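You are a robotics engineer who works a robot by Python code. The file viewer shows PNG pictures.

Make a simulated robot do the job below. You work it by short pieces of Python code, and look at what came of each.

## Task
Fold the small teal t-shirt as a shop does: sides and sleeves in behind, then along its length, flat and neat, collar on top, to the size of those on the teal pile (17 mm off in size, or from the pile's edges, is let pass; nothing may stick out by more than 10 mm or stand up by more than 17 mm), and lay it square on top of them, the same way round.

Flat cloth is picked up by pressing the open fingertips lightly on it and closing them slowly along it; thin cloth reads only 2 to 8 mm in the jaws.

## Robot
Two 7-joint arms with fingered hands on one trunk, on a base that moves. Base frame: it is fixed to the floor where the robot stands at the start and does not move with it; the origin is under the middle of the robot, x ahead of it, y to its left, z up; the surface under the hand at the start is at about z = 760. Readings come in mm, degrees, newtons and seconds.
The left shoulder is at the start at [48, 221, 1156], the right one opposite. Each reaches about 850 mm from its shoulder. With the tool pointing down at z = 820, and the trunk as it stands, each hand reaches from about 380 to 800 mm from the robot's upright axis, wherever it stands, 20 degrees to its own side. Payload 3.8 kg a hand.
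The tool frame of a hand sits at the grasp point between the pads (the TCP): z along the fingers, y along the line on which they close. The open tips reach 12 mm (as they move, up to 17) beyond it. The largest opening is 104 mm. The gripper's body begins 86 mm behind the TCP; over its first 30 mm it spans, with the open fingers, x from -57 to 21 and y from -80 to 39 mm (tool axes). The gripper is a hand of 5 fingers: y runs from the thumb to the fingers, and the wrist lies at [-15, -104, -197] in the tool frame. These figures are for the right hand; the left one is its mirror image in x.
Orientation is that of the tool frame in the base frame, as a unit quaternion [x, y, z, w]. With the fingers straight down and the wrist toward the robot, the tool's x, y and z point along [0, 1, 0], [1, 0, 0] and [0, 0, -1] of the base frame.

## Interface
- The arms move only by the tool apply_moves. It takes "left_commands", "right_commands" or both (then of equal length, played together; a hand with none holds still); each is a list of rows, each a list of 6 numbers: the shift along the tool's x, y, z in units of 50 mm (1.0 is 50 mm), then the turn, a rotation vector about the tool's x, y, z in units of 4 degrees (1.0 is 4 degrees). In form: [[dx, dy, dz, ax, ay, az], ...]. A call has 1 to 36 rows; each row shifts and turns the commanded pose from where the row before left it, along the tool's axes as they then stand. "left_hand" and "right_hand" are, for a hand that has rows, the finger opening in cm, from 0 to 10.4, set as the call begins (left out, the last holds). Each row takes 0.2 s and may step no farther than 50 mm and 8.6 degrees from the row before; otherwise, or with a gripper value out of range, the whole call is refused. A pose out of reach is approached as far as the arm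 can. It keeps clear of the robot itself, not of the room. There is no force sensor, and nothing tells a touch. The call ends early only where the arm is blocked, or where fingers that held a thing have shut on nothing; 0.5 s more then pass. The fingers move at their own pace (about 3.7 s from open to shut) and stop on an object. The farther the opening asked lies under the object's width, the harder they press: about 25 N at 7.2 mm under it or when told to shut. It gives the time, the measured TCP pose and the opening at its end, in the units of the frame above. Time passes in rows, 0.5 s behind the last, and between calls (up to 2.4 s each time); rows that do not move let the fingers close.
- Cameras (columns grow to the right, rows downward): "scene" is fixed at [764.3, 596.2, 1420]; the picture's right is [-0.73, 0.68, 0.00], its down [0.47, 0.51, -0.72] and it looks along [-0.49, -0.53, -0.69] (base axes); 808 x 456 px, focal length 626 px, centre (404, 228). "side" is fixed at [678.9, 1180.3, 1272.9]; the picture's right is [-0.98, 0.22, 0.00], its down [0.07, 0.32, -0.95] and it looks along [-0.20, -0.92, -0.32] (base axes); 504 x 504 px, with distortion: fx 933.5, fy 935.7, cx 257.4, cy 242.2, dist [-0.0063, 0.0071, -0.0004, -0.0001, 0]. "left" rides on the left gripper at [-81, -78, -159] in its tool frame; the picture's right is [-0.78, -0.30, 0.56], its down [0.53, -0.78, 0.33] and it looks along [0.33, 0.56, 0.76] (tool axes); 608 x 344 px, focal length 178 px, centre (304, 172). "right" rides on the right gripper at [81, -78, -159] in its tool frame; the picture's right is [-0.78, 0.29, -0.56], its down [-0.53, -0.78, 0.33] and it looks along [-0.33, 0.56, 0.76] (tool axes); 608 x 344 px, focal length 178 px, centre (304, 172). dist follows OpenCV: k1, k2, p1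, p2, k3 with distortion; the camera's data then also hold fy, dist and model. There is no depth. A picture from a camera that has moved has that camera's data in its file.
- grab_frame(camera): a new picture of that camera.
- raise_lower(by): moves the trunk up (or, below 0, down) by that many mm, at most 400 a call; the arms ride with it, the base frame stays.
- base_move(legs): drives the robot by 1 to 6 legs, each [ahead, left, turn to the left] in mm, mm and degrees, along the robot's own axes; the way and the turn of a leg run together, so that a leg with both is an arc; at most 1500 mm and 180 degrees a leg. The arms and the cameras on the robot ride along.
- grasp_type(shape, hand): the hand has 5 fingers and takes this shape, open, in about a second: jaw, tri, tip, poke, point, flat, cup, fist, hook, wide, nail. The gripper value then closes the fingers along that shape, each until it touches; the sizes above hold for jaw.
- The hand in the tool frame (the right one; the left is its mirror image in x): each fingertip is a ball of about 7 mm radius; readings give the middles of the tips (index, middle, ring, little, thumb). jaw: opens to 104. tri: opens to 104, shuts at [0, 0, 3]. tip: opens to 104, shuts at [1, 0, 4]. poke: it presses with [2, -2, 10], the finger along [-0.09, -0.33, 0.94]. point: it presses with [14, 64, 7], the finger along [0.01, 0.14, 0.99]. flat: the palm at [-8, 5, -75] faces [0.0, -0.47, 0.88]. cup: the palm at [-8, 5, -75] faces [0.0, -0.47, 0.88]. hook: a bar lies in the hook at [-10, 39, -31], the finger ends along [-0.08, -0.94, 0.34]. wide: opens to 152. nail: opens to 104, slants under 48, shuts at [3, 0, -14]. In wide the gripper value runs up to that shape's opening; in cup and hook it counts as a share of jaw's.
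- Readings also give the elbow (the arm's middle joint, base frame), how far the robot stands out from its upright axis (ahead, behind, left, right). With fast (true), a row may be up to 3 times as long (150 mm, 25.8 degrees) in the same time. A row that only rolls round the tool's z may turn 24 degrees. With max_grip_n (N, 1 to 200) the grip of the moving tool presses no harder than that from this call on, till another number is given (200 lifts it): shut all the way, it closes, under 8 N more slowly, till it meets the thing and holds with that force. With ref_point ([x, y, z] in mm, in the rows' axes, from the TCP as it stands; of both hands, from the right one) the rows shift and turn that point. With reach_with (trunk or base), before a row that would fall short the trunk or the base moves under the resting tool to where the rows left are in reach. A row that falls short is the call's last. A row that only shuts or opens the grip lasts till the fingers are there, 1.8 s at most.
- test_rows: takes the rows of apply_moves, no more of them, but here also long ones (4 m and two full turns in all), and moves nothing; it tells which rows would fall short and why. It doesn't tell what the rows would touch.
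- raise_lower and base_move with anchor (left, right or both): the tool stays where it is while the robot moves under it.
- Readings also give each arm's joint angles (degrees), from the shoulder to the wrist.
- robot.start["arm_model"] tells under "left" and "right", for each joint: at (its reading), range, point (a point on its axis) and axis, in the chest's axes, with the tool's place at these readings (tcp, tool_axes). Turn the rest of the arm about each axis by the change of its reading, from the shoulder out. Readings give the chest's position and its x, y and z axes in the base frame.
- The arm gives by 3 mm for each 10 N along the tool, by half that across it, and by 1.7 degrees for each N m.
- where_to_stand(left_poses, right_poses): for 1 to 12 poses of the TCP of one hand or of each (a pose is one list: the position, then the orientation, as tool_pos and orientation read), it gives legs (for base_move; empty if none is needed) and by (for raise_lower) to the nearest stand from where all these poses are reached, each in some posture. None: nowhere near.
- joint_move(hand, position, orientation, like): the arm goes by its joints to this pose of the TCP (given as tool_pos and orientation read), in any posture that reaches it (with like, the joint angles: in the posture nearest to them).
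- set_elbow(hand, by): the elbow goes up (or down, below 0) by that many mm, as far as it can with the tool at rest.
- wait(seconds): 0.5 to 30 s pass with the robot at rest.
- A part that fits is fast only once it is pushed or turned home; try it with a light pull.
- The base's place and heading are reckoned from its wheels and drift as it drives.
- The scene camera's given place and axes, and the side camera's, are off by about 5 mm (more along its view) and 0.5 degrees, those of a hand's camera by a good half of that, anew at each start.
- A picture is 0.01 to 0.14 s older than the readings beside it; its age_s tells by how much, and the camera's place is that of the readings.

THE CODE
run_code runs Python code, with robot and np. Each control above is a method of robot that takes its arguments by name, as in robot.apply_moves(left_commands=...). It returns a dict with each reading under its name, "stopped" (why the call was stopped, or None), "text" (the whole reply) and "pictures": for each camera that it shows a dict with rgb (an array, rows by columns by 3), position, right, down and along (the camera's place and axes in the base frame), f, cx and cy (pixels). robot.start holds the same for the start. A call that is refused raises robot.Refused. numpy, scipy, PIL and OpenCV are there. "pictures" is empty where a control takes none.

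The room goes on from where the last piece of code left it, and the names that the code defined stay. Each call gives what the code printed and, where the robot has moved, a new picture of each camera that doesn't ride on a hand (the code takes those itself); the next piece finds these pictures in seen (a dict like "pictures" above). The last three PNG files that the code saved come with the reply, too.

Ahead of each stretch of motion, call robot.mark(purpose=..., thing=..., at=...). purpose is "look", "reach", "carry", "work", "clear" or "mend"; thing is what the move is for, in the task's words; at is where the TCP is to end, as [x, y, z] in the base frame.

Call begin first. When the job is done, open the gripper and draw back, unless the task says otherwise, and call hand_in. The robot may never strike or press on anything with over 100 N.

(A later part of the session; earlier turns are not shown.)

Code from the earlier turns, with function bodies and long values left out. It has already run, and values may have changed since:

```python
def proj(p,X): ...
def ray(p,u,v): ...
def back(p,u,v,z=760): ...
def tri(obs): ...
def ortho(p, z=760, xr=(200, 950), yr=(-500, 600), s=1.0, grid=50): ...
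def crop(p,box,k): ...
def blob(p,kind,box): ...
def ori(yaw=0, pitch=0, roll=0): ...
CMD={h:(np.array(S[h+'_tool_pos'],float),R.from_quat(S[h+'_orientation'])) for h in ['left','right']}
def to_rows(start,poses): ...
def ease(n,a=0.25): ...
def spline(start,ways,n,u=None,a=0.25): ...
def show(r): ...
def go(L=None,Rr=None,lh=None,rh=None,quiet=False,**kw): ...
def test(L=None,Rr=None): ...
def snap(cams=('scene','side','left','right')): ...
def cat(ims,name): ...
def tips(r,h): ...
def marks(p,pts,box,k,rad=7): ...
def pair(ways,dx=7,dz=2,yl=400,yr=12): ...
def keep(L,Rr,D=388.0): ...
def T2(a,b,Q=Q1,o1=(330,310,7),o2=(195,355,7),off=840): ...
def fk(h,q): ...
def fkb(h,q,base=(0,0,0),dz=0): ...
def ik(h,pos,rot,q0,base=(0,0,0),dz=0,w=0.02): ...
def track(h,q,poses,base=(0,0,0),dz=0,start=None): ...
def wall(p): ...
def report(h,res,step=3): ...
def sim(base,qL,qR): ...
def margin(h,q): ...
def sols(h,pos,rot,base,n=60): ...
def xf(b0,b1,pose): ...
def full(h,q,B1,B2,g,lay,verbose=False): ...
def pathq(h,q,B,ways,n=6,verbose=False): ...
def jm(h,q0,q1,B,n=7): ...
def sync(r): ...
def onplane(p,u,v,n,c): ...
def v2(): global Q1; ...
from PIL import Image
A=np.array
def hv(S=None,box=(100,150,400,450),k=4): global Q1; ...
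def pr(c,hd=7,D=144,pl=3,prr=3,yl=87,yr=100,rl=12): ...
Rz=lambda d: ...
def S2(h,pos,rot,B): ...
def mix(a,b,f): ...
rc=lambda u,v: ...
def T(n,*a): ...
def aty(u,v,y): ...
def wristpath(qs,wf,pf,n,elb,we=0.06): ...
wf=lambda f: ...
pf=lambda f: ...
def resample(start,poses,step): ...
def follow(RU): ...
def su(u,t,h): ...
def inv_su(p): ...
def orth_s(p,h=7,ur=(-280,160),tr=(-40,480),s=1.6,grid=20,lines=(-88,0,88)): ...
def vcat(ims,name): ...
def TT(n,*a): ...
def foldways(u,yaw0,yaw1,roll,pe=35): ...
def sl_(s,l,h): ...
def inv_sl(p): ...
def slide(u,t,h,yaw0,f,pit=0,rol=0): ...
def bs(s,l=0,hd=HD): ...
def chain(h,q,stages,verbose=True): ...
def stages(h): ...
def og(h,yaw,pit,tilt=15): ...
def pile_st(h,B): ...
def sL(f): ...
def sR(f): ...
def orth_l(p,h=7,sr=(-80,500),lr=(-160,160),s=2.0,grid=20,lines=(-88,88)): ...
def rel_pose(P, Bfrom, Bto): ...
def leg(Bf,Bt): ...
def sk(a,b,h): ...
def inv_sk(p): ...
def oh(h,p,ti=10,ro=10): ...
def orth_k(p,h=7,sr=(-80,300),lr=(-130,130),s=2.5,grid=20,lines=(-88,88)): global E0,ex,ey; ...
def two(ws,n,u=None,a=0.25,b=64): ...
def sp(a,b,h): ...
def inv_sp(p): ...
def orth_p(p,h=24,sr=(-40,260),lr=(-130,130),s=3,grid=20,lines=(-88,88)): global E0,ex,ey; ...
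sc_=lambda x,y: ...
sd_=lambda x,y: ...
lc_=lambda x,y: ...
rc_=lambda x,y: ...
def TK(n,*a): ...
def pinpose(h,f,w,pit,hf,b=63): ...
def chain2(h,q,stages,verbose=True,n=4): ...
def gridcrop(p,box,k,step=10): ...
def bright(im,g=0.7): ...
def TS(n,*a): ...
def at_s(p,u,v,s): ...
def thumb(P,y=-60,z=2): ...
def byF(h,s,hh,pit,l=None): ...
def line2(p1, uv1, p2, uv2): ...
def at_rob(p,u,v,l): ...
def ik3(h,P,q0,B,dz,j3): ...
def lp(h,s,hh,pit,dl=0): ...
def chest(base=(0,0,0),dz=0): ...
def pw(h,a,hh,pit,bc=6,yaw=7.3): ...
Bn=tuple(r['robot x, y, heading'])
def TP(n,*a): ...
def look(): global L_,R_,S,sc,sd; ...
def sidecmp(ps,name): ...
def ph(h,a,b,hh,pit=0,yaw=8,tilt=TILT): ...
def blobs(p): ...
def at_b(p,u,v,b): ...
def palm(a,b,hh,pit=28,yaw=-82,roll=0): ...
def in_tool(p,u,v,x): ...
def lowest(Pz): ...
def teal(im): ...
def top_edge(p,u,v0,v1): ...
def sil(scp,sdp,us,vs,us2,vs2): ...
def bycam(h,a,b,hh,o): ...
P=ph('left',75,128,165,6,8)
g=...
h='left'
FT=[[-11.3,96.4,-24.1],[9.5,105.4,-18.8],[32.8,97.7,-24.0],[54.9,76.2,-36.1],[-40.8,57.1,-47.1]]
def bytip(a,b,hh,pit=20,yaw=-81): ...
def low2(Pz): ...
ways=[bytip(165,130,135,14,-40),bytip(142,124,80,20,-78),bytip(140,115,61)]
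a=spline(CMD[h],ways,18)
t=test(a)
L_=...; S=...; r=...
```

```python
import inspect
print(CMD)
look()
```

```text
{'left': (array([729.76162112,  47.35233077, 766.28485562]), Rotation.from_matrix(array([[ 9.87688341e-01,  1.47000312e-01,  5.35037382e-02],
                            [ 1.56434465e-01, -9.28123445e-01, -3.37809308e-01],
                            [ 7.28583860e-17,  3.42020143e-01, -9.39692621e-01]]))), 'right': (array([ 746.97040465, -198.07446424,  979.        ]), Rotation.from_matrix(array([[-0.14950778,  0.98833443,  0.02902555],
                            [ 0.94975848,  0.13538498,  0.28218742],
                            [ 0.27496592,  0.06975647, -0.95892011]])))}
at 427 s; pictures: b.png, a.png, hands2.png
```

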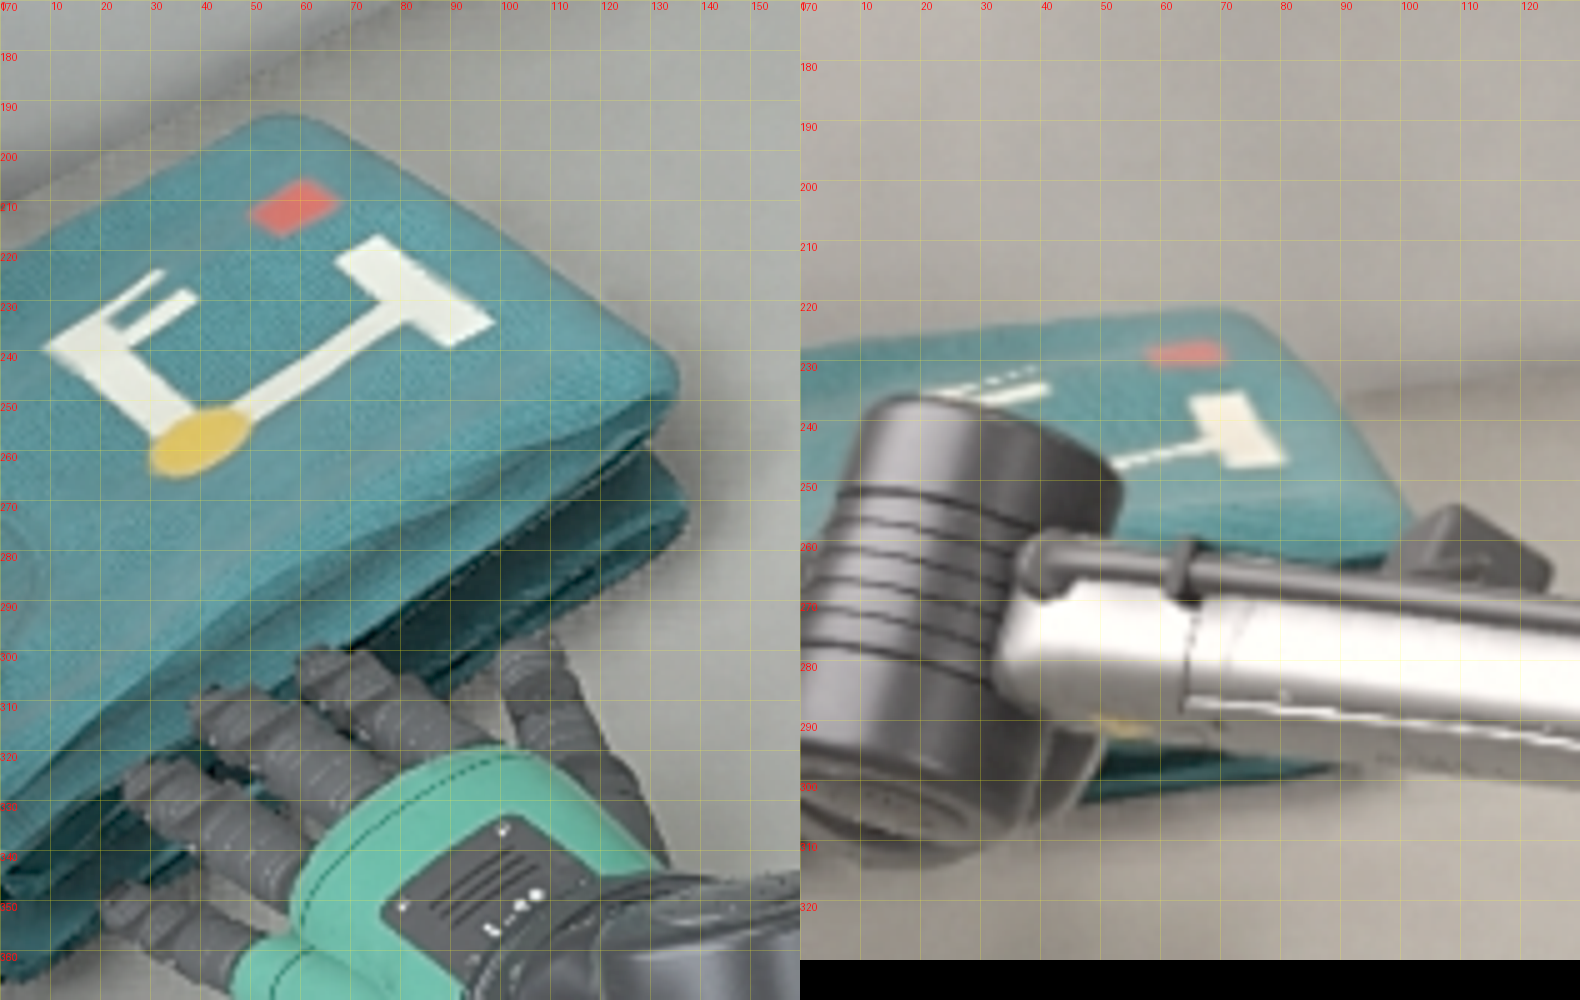

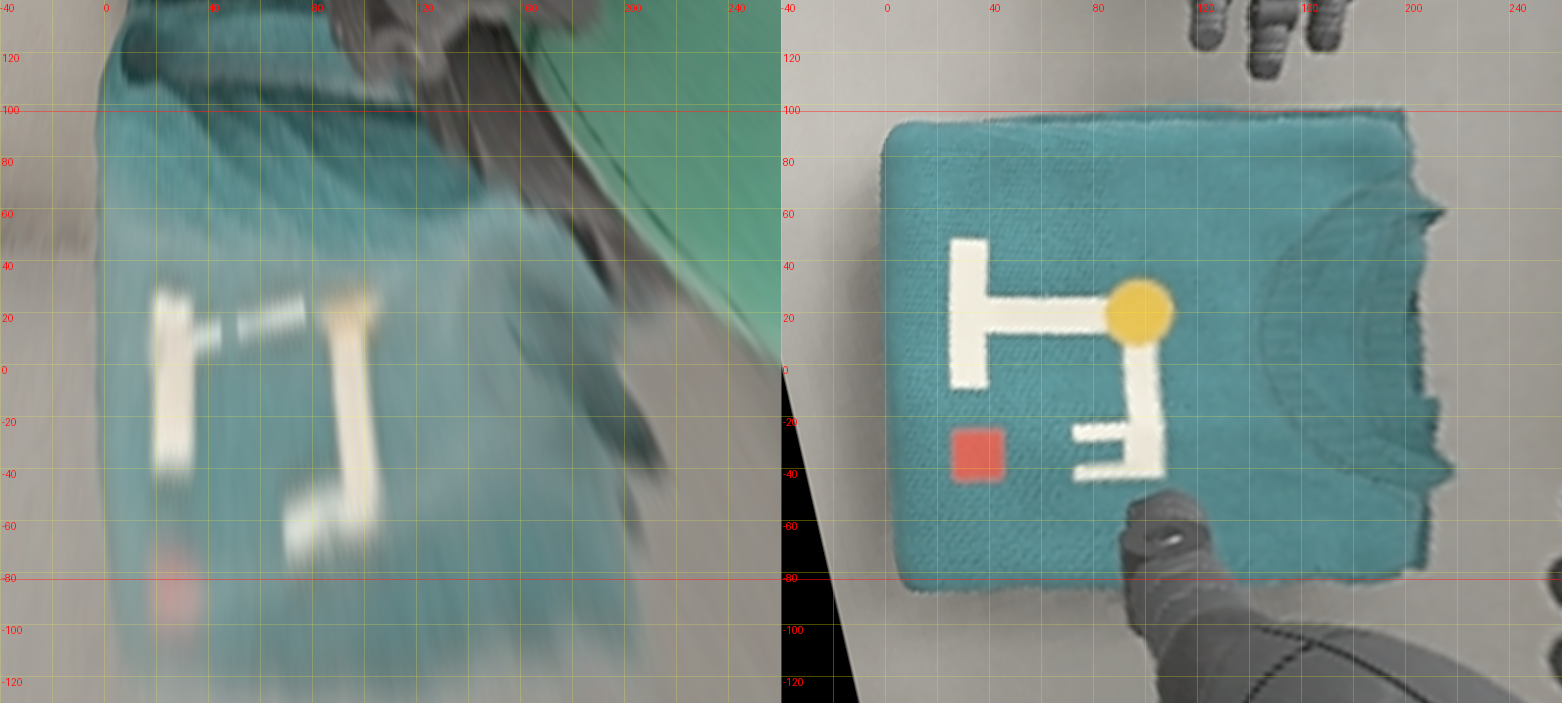

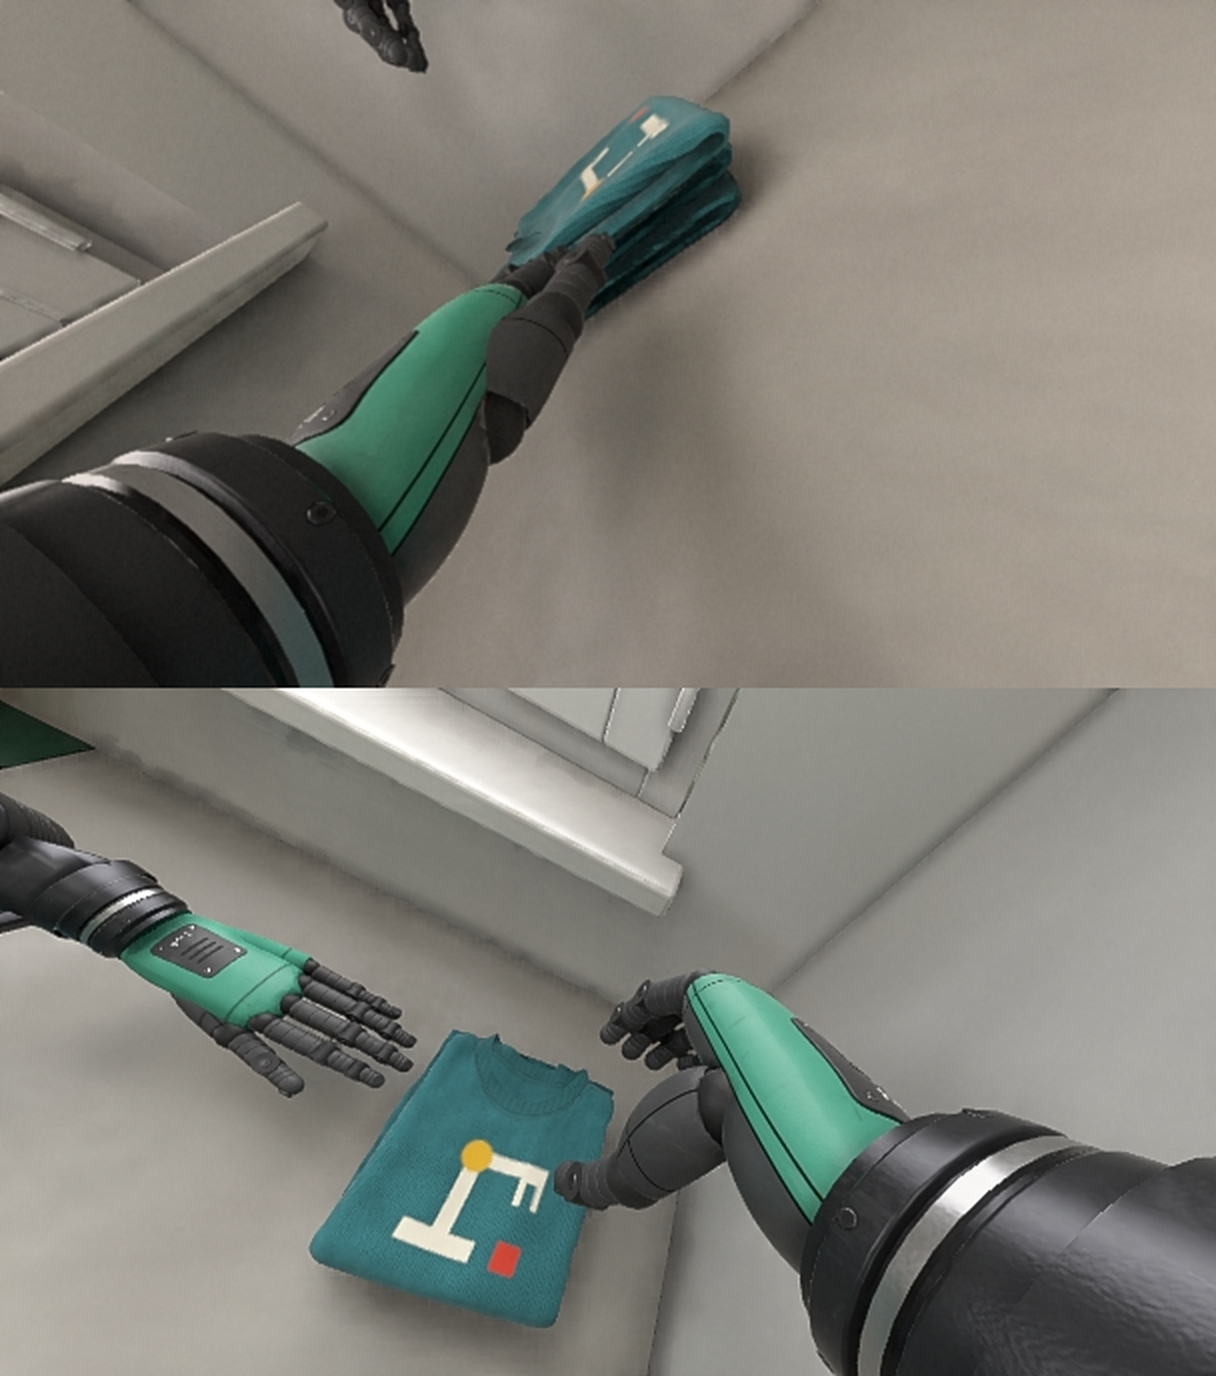

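```python
print(np.round(FT,1))
ways=[bytip(140,104,60),bytip(140,96,57),bytip(140,88,53.5)]
Lp=spline(CMD['left'],ways,8)
for p in Lp[::2]+[Lp[-1]]:
    print([inv_sp(p[0]+p[1].apply(f)) for f in FT])
t=test(L=Lp)
```

```text
[[-11.3  96.4 -24.1]
 [  9.5 105.4 -18.8]
 [ 32.8  97.7 -24. ]
 [ 54.9  76.2 -36.1]
 [-40.8  57.1 -47.1]]
[[119.0, 123.2, 62.9], [140.0, 113.3, 61.0], [163.1, 122.8, 63.2], [184.8, 147.5, 67.2], [88.7, 167.5, 71.0]]
[[119.0, 115.1, 62.1], [140.0, 105.2, 60.2], [163.1, 114.6, 62.4], [184.8, 139.3, 66.4], [88.7, 159.3, 70.2]]
[[119.0, 106.9, 59.3], [140.0, 97.0, 57.4], [163.1, 106.4, 59.7], [184.8, 131.2, 63.7], [88.7, 151.2, 67.5]]
[[119.0, 99.4, 56.1], [140.0, 89.5, 54.2], [163.1, 98.9, 56.4], [184.8, 123.6, 60.4], [88.7, 143.6, 64.3]]
[[119.0, 97.9, 55.4], [140.0, 88.0, 53.5], [163.1, 97.4, 55.8], [184.8, 122.1, 59.8], [88.7, 142.2, 63.6]]
every row is in reach
left fingertips at the last pose, as now bent (base frame): [[735.0, -62.0, 814.0], [759.0, -69.0, 813.0], [778.0, -56.0, 815.0], [796.0, -26.0, 814.0], [699.0, -22.0, 823.0]]
at 427 s; pictures: scene, side
```

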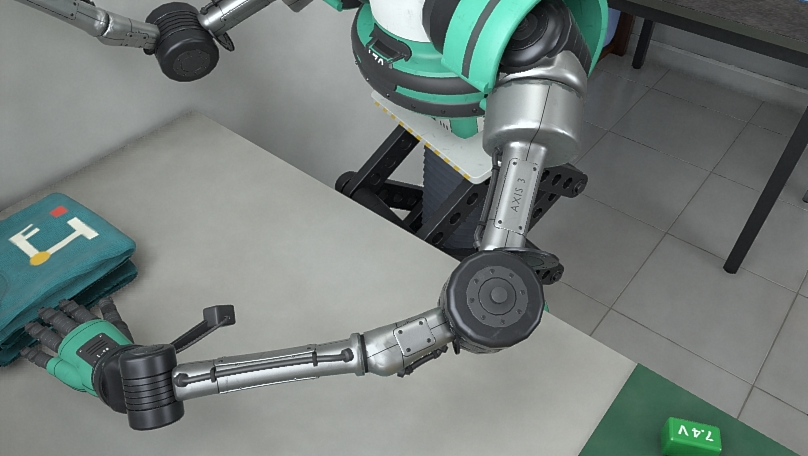

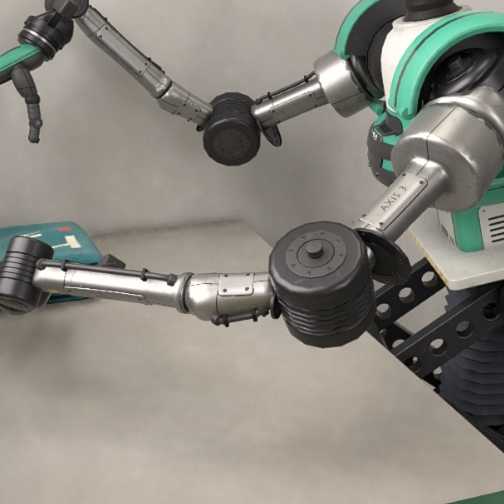

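```python
B0=dict(S)
robot.mark(purpose='work',thing="small teal t-shirt: tuck in the lower half's left edge",at=[float(x) for x in Lp[-1][0]])
r=go(L=Lp)
print([inv_sp(p) for p in tips(r,'left')])
look()
```

```text
left [733.4  22.  758.9] err [-0.1  1.4  0.1] rot [-0.2 -0.1  0.2] w 0.0 j [64.5, 34.3, -56.6, 70.4, 106.9, -52.2, -63.7] elb [440.0, 358.1, 936.1]
right [ 747.  -198.6  978.6] err [ 0.  -0.5 -0.4] rot [ 0.1  0.2 -0.1] w 69.7 j [68.9, 16.8, -14.6, 82.7, 42.7, -91.6, 10.7] elb [386.0, -303.9, 949.0]
t 428.8 stopped None chest [142.1, 32.1, 1089.5] base [108.0, 33.5, -8.2]
[[118.6, 99.9, 55.7], [142.2, 89.1, 54.0], [162.6, 98.8, 56.0], [184.5, 126.8, 54.7], [88.5, 144.1, 64.0]]
at 429 s; pictures: scene, side, b.png, a.png, hands2.png
```

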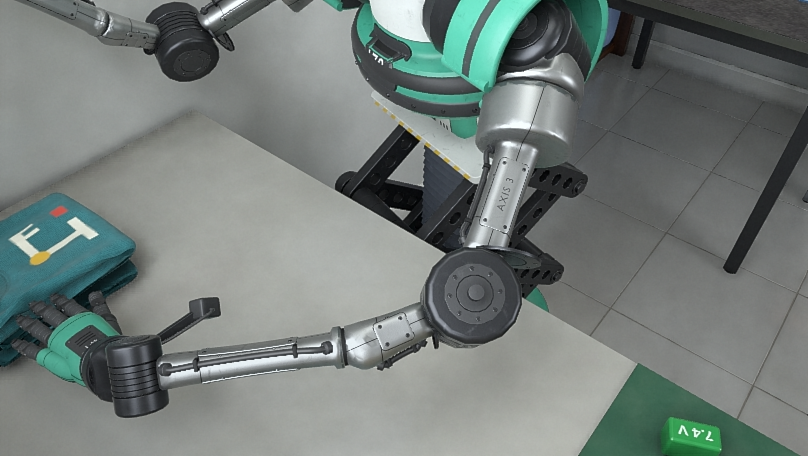

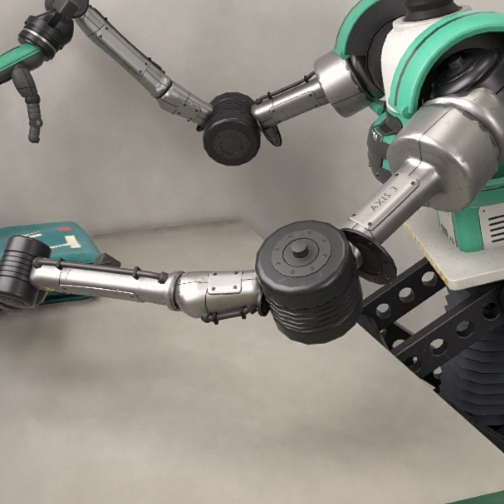

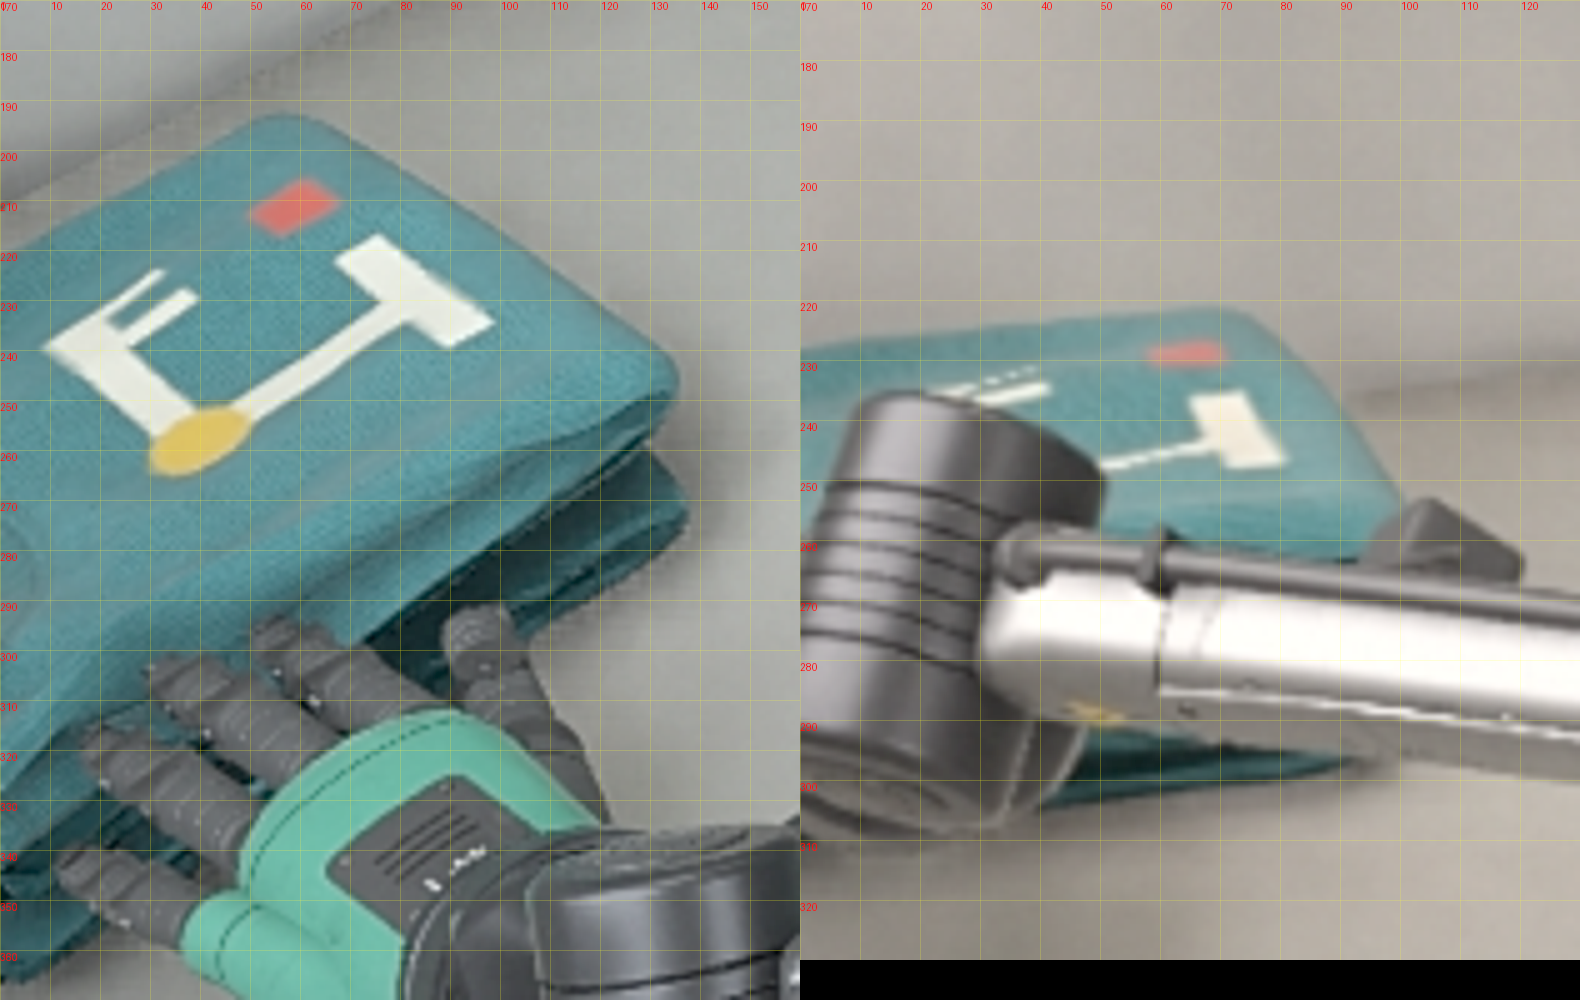

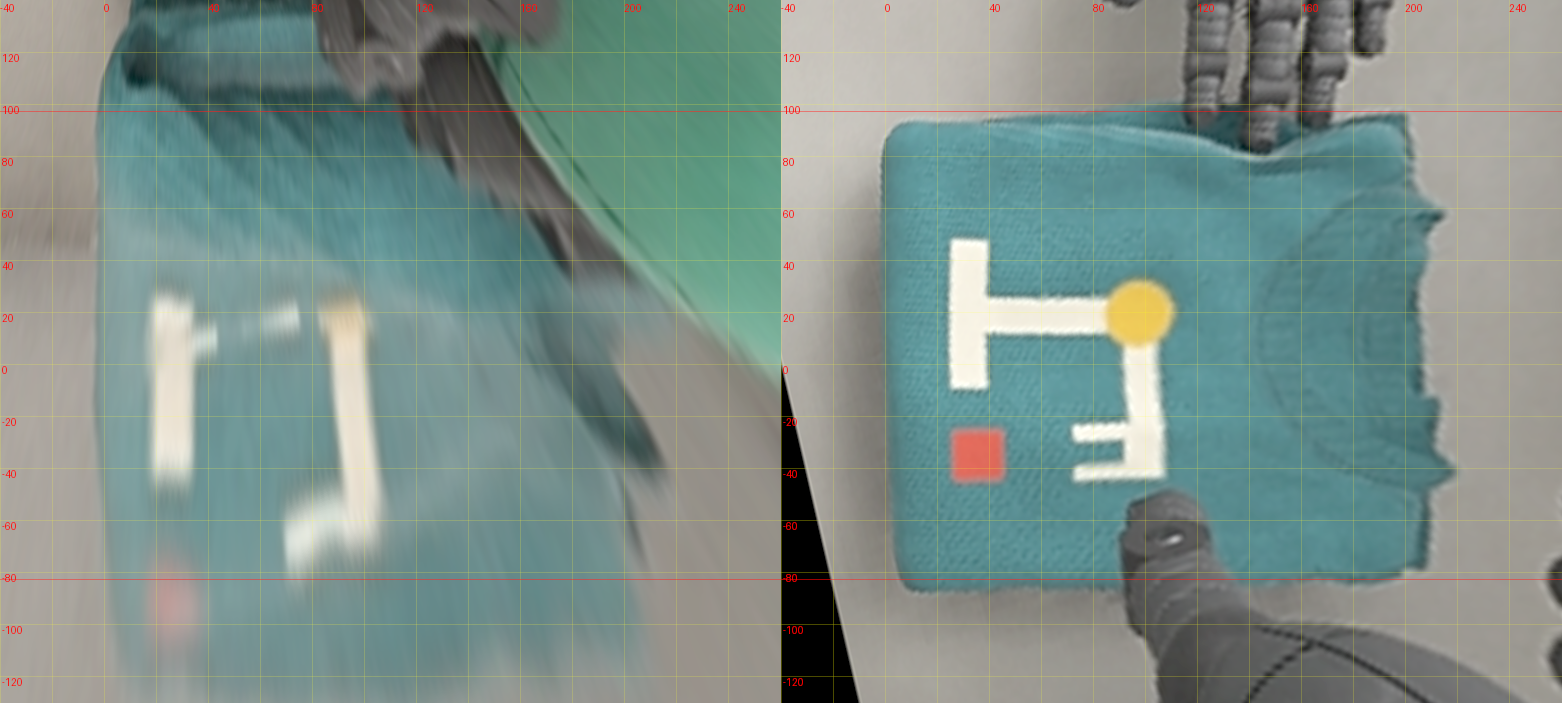

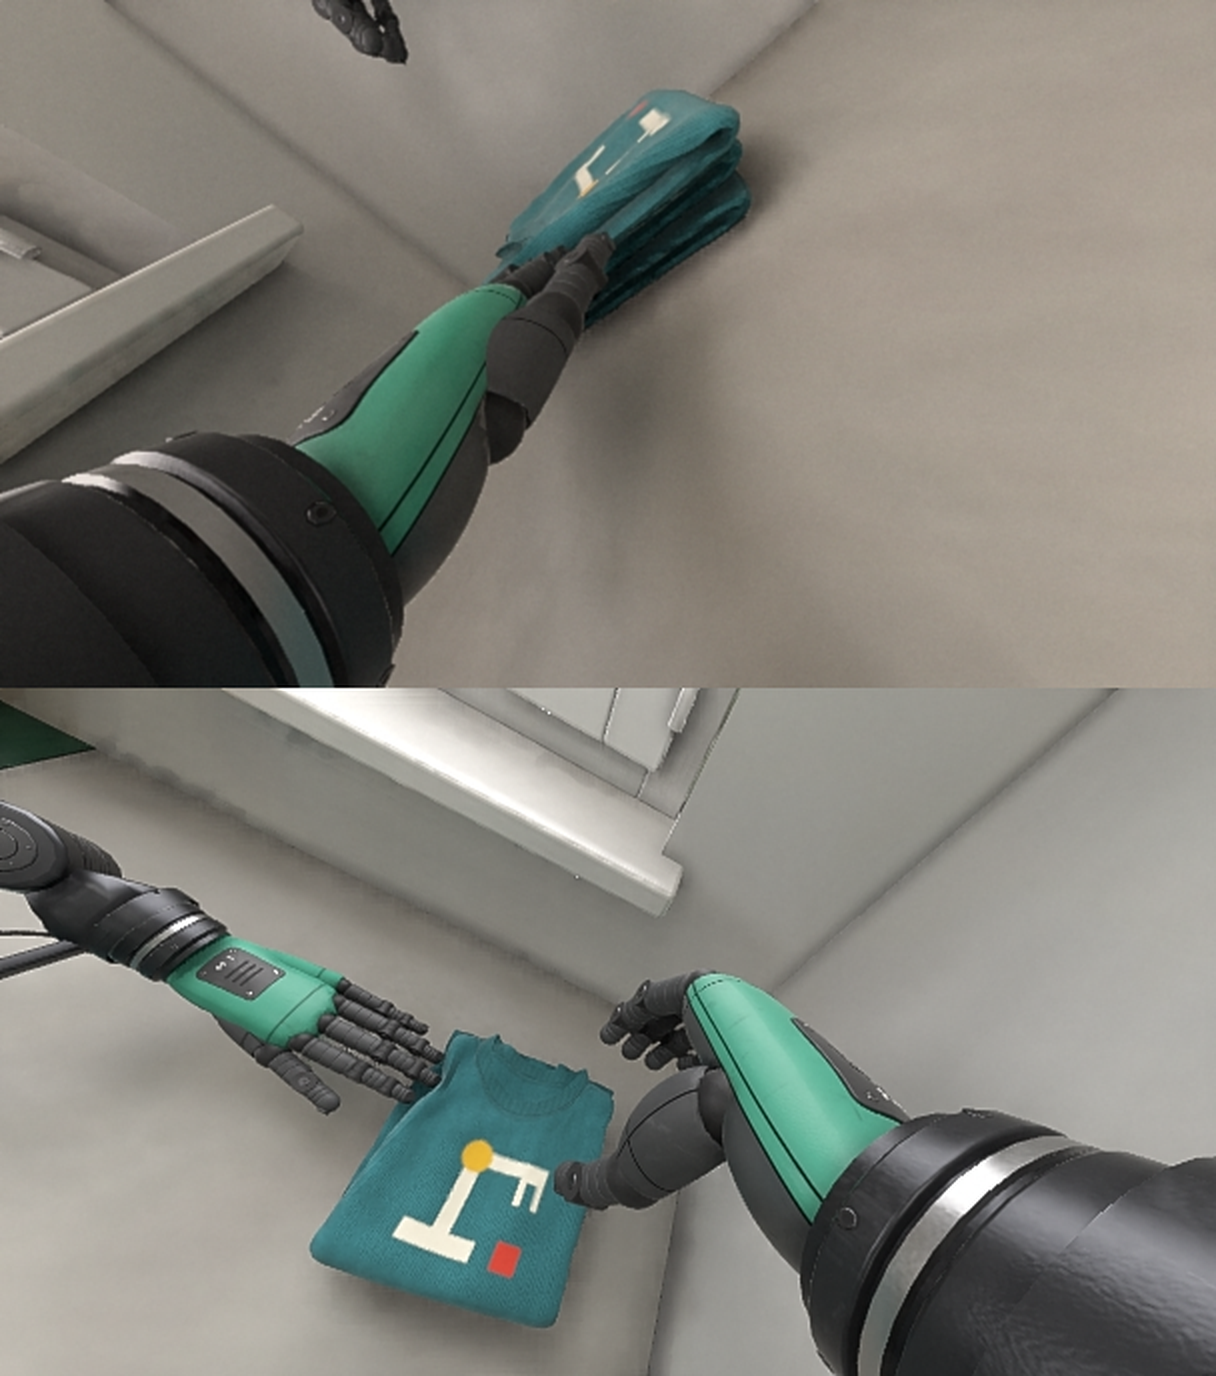

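```python
B1=dict(S)
def avg(cam,n=6):
    ps=[robot.grab_frame(camera=cam)['pictures'][cam] for _ in range(n)]
    p=dict(ps[0]); p['rgb']=np.mean([q['rgb'].astype(float) for q in ps],axis=0).astype(np.uint8); return p
Ra=avg('right'); La=avg('left'); Sa=avg('scene')
vcat([bright(orth_p(p,52,(-20,230),(50,135),6,10,()),0.7) for p in (B0['right'],Ra)],'/tmp/a.png')
cat([bright(gridcrop(p,(240,40,390,180),6),0.6) for p in (B0['left'],La)],'/tmp/b.png')
cat([bright(gridcrop(p,(0,240,140,370),6),0.6) for p in (B0['scene'],Sa)],'/tmp/c.png')
print(inv_sp(Ra['position']),inv_sp(La['position']),inv_sp(Sa['position']))
```

```text
[21.6, -3.1, 389.7] [45.9, 308.6, 121.9] [239.5, 746.1, 661.0]
at 429 s; pictures: a.png, b.png, c.png
```

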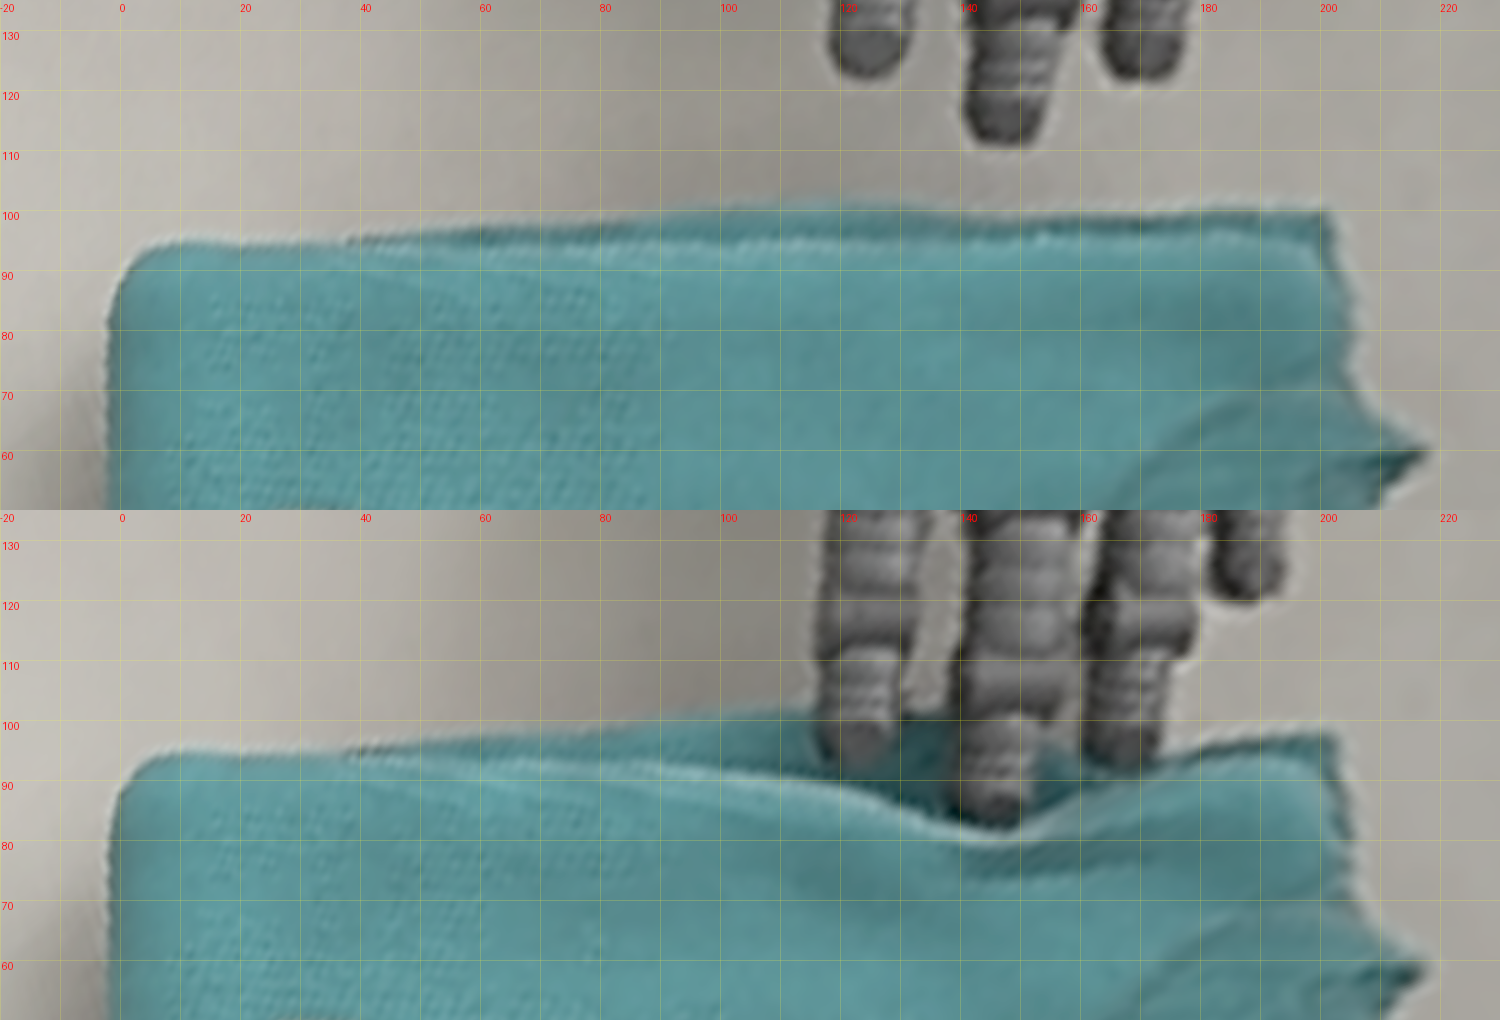

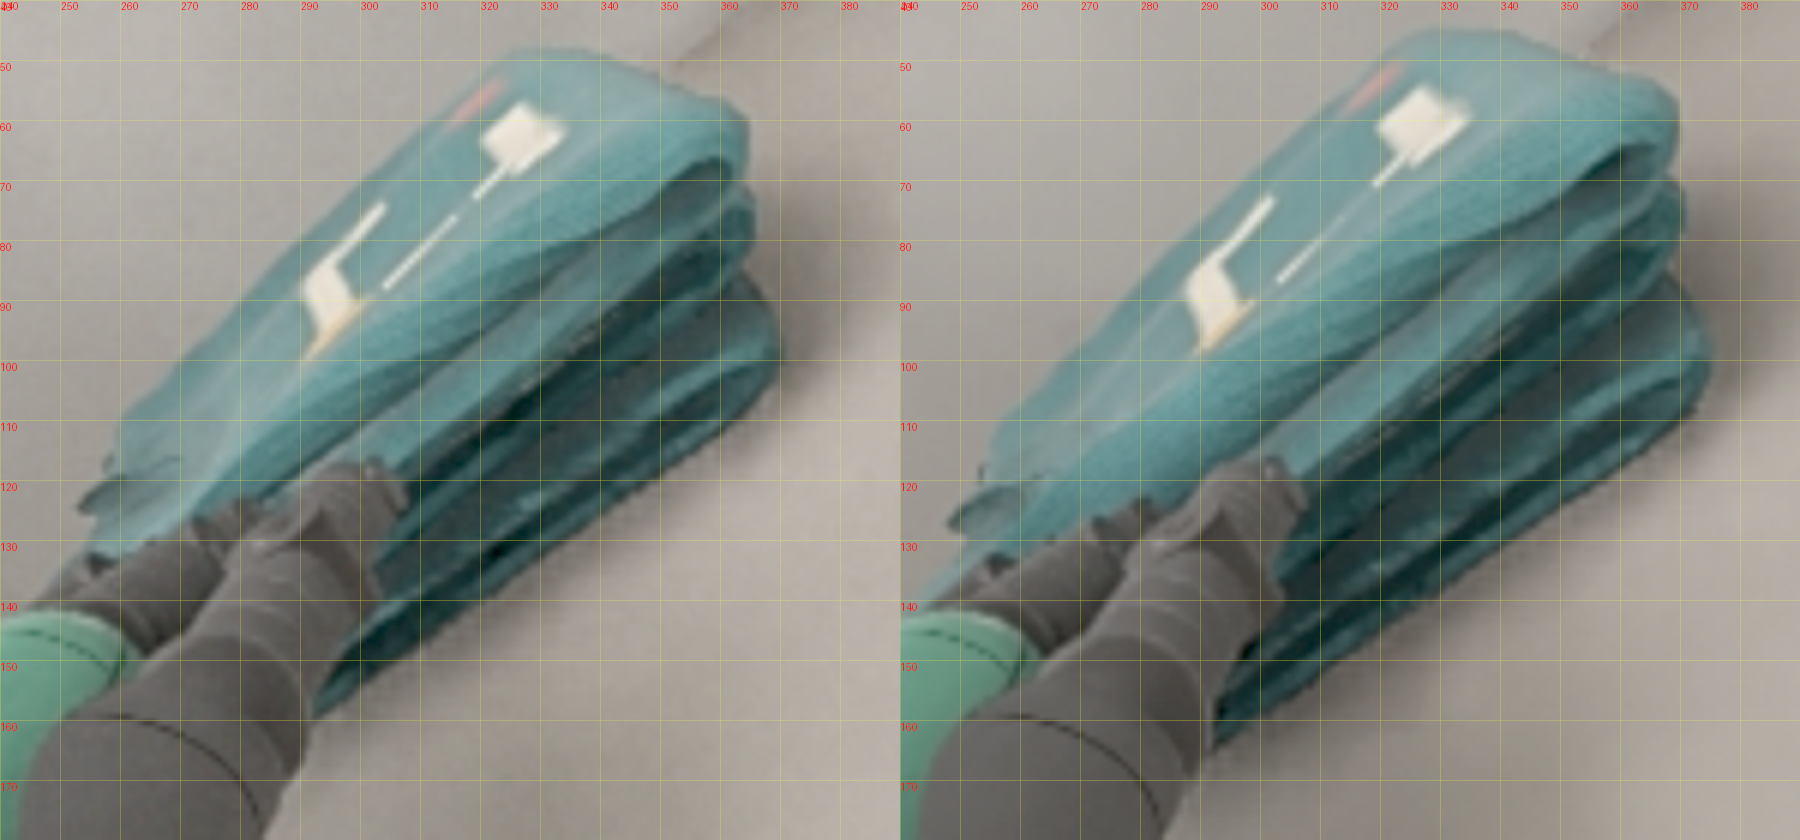

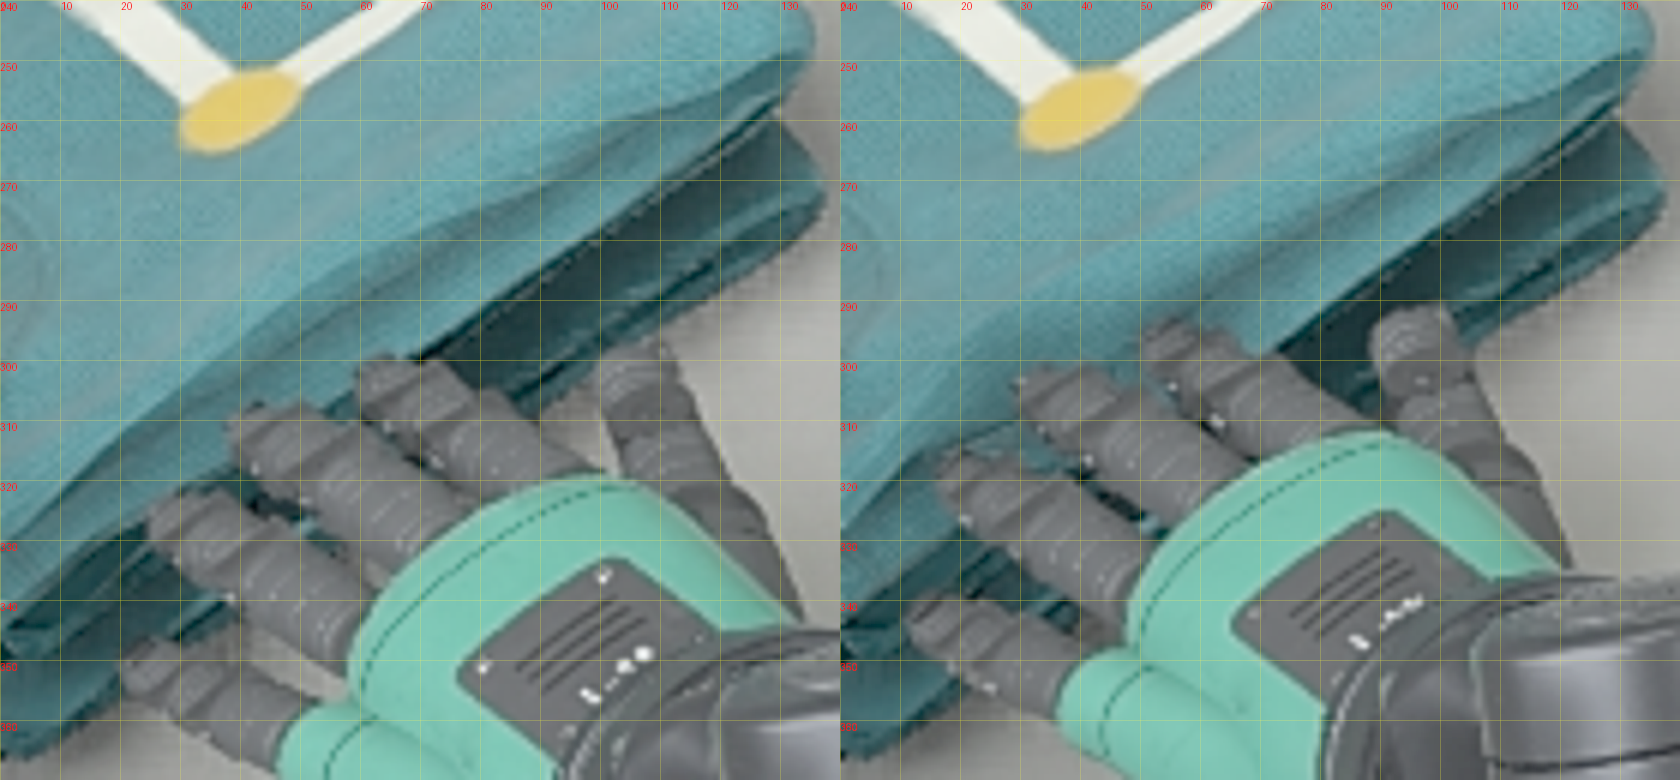

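```python
from PIL import ImageDraw
def prj(p,X):
    d=np.array(X,float)-np.array(p['position']); z=d@np.array(p['along'])
    return np.array([p['cx']+p['f']*(d@np.array(p['right']))/z, p['cy']+p['f']*(d@np.array(p['down']))/z]), p['f']/z
def ov(p,box,s,pts,lines=(),g=0.6):
    im=Image.fromarray(p['rgb']).crop(box).resize(((box[2]-box[0])*s,(box[3]-box[1])*s),Image.BICUBIC)
    im=Image.fromarray((255*(np.asarray(im)/255.)**g).astype(np.uint8)); d=ImageDraw.Draw(im)
    for X in pts:
        (u,v),k=prj(p,X); u=(u-box[0]+0.5)*s; v=(v-box[1]+0.5)*s; rr=7*k*s
        d.ellipse([u-rr,v-rr,u+rr,v+rr],outline=(255,0,0))
    for ln,col in lines:
        q=[tuple((prj(p,X)[0]-np.array(box[:2])+0.5)*s) for X in ln]; d.line(q,fill=col)
    return im
T=tips(r,'left')
ln=[([sp(a,100,h) for a in (60,100,140,180)],c) for h,c in ((40,(255,255,0)),(50,(255,0,255)),(60,(0,0,255)))]
i1=ov(Sa,(0,260,120,360),8,T,ln); i2=ov(La,(240,70,360,170),8,T,ln); i3=ov(Ra,(150,150,270,250),8,T,ln)
cat([i1,i2],'/tmp/a.png'); i3.save('/tmp/b.png')
```

```text
at 429 s; pictures: a.png, b.png
```

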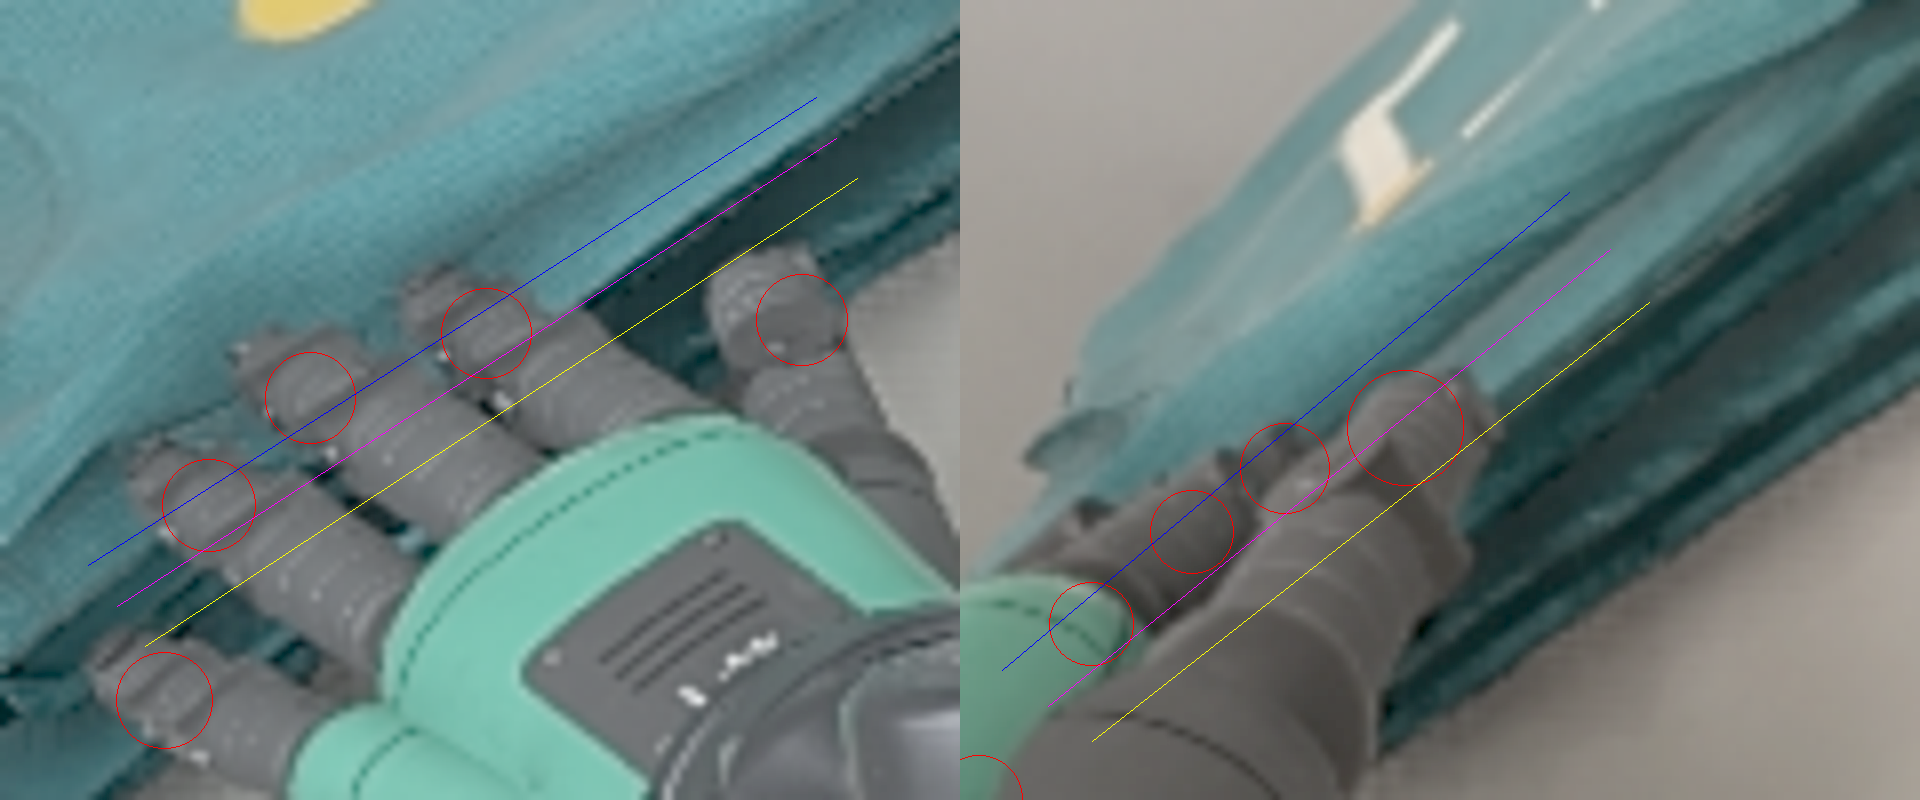

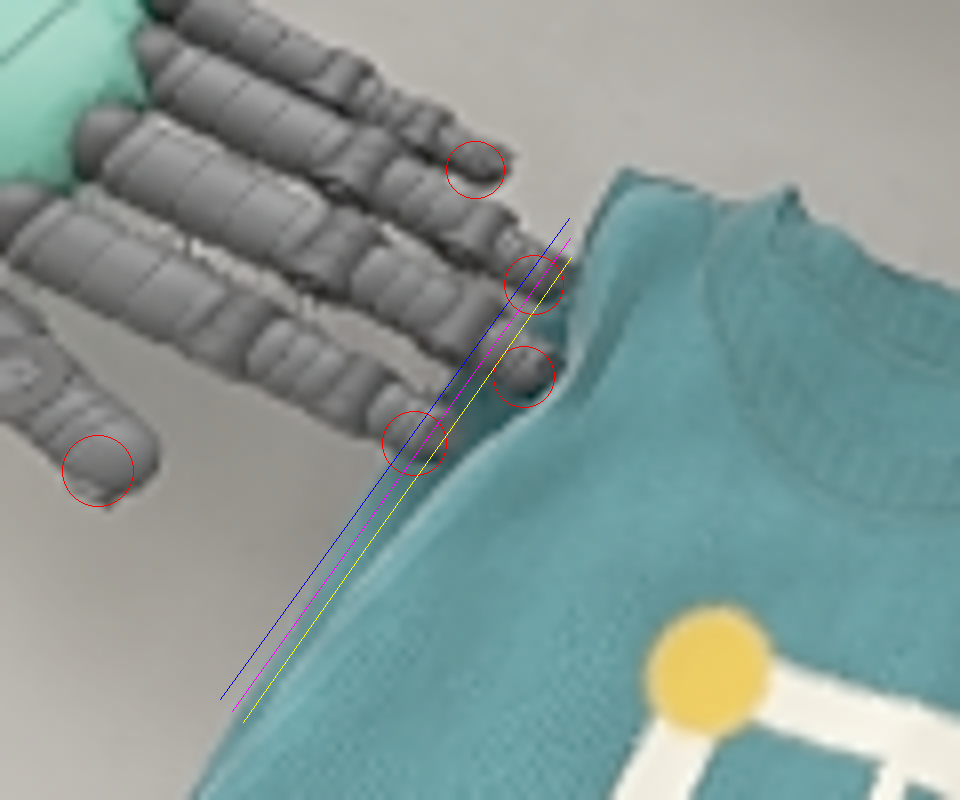

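```python
ways=[bytip(140,100,56),bytip(134,110,66),bytip(126,111,78)]
Lp=spline(CMD['left'],ways,6)
t=robot.test_rows(left_commands=to_rows(CMD['left'],Lp)); print(t['text'][:200])
robot.mark(purpose='mend',thing="small teal t-shirt: free the dented left edge",at=[float(x) for x in Lp[-1][0]])
r=go(L=Lp)
print([inv_sp(p) for p in tips(r,'left')])
B2={c:avg(c) for c in ('left','right','scene')}
vcat([bright(orth_p(p,52,(-20,230),(50,135),6,10,()),0.7) for p in (B0['right'],B2['right'])],'/tmp/a.png')
cat([bright(gridcrop(p,(240,40,390,190),6),0.6) for p in (B0['left'],B2['left'])],'/tmp/b.png')
cat([bright(gridcrop(p,(0,240,140,370),6),0.6) for p in (B0['scene'],B2['scene'])],'/tmp/c.png')
```

```text
every row is in reach
left fingertips at the last pose, as now bent (base frame): [[717.0, -41.0, 839.0], [742.0, -48.0, 838.0], [761.0, -36.0, 840.0], [779.0, -5.0, 838.0], [682.0, -1.0, 847.0]]
left [716.8  42.1 782.5] err [ 0.3  0.7 -0.8] rot [-0.1 -0.1  0.3] w 0.0 j [63.3, 40.5, -55.1, 79.2, 106.7, -52.7, -59.4] elb [428.1, 388.0, 943.0]
right [ 747.  -198.6  978.5] err [ 0.  -0.5 -0.5] rot [ 0.1  0.2 -0.1] w 69.7 j [68.9, 16.8, -14.6, 82.7, 42.7, -91.6, 10.7] elb [386.0, -303.9, 949.0]
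t 430.5 stopped None chest [142.2, 32.1, 1089.5] base [108.0, 33.5, -8.2]
[[105.1, 122.0, 79.1], [128.7, 111.2, 77.5], [149.2, 121.0, 79.4], [170.9, 149.0, 78.2], [75.0, 166.1, 87.6]]
at 430 s; pictures: scene, side, a.png, b.png, c.png
```

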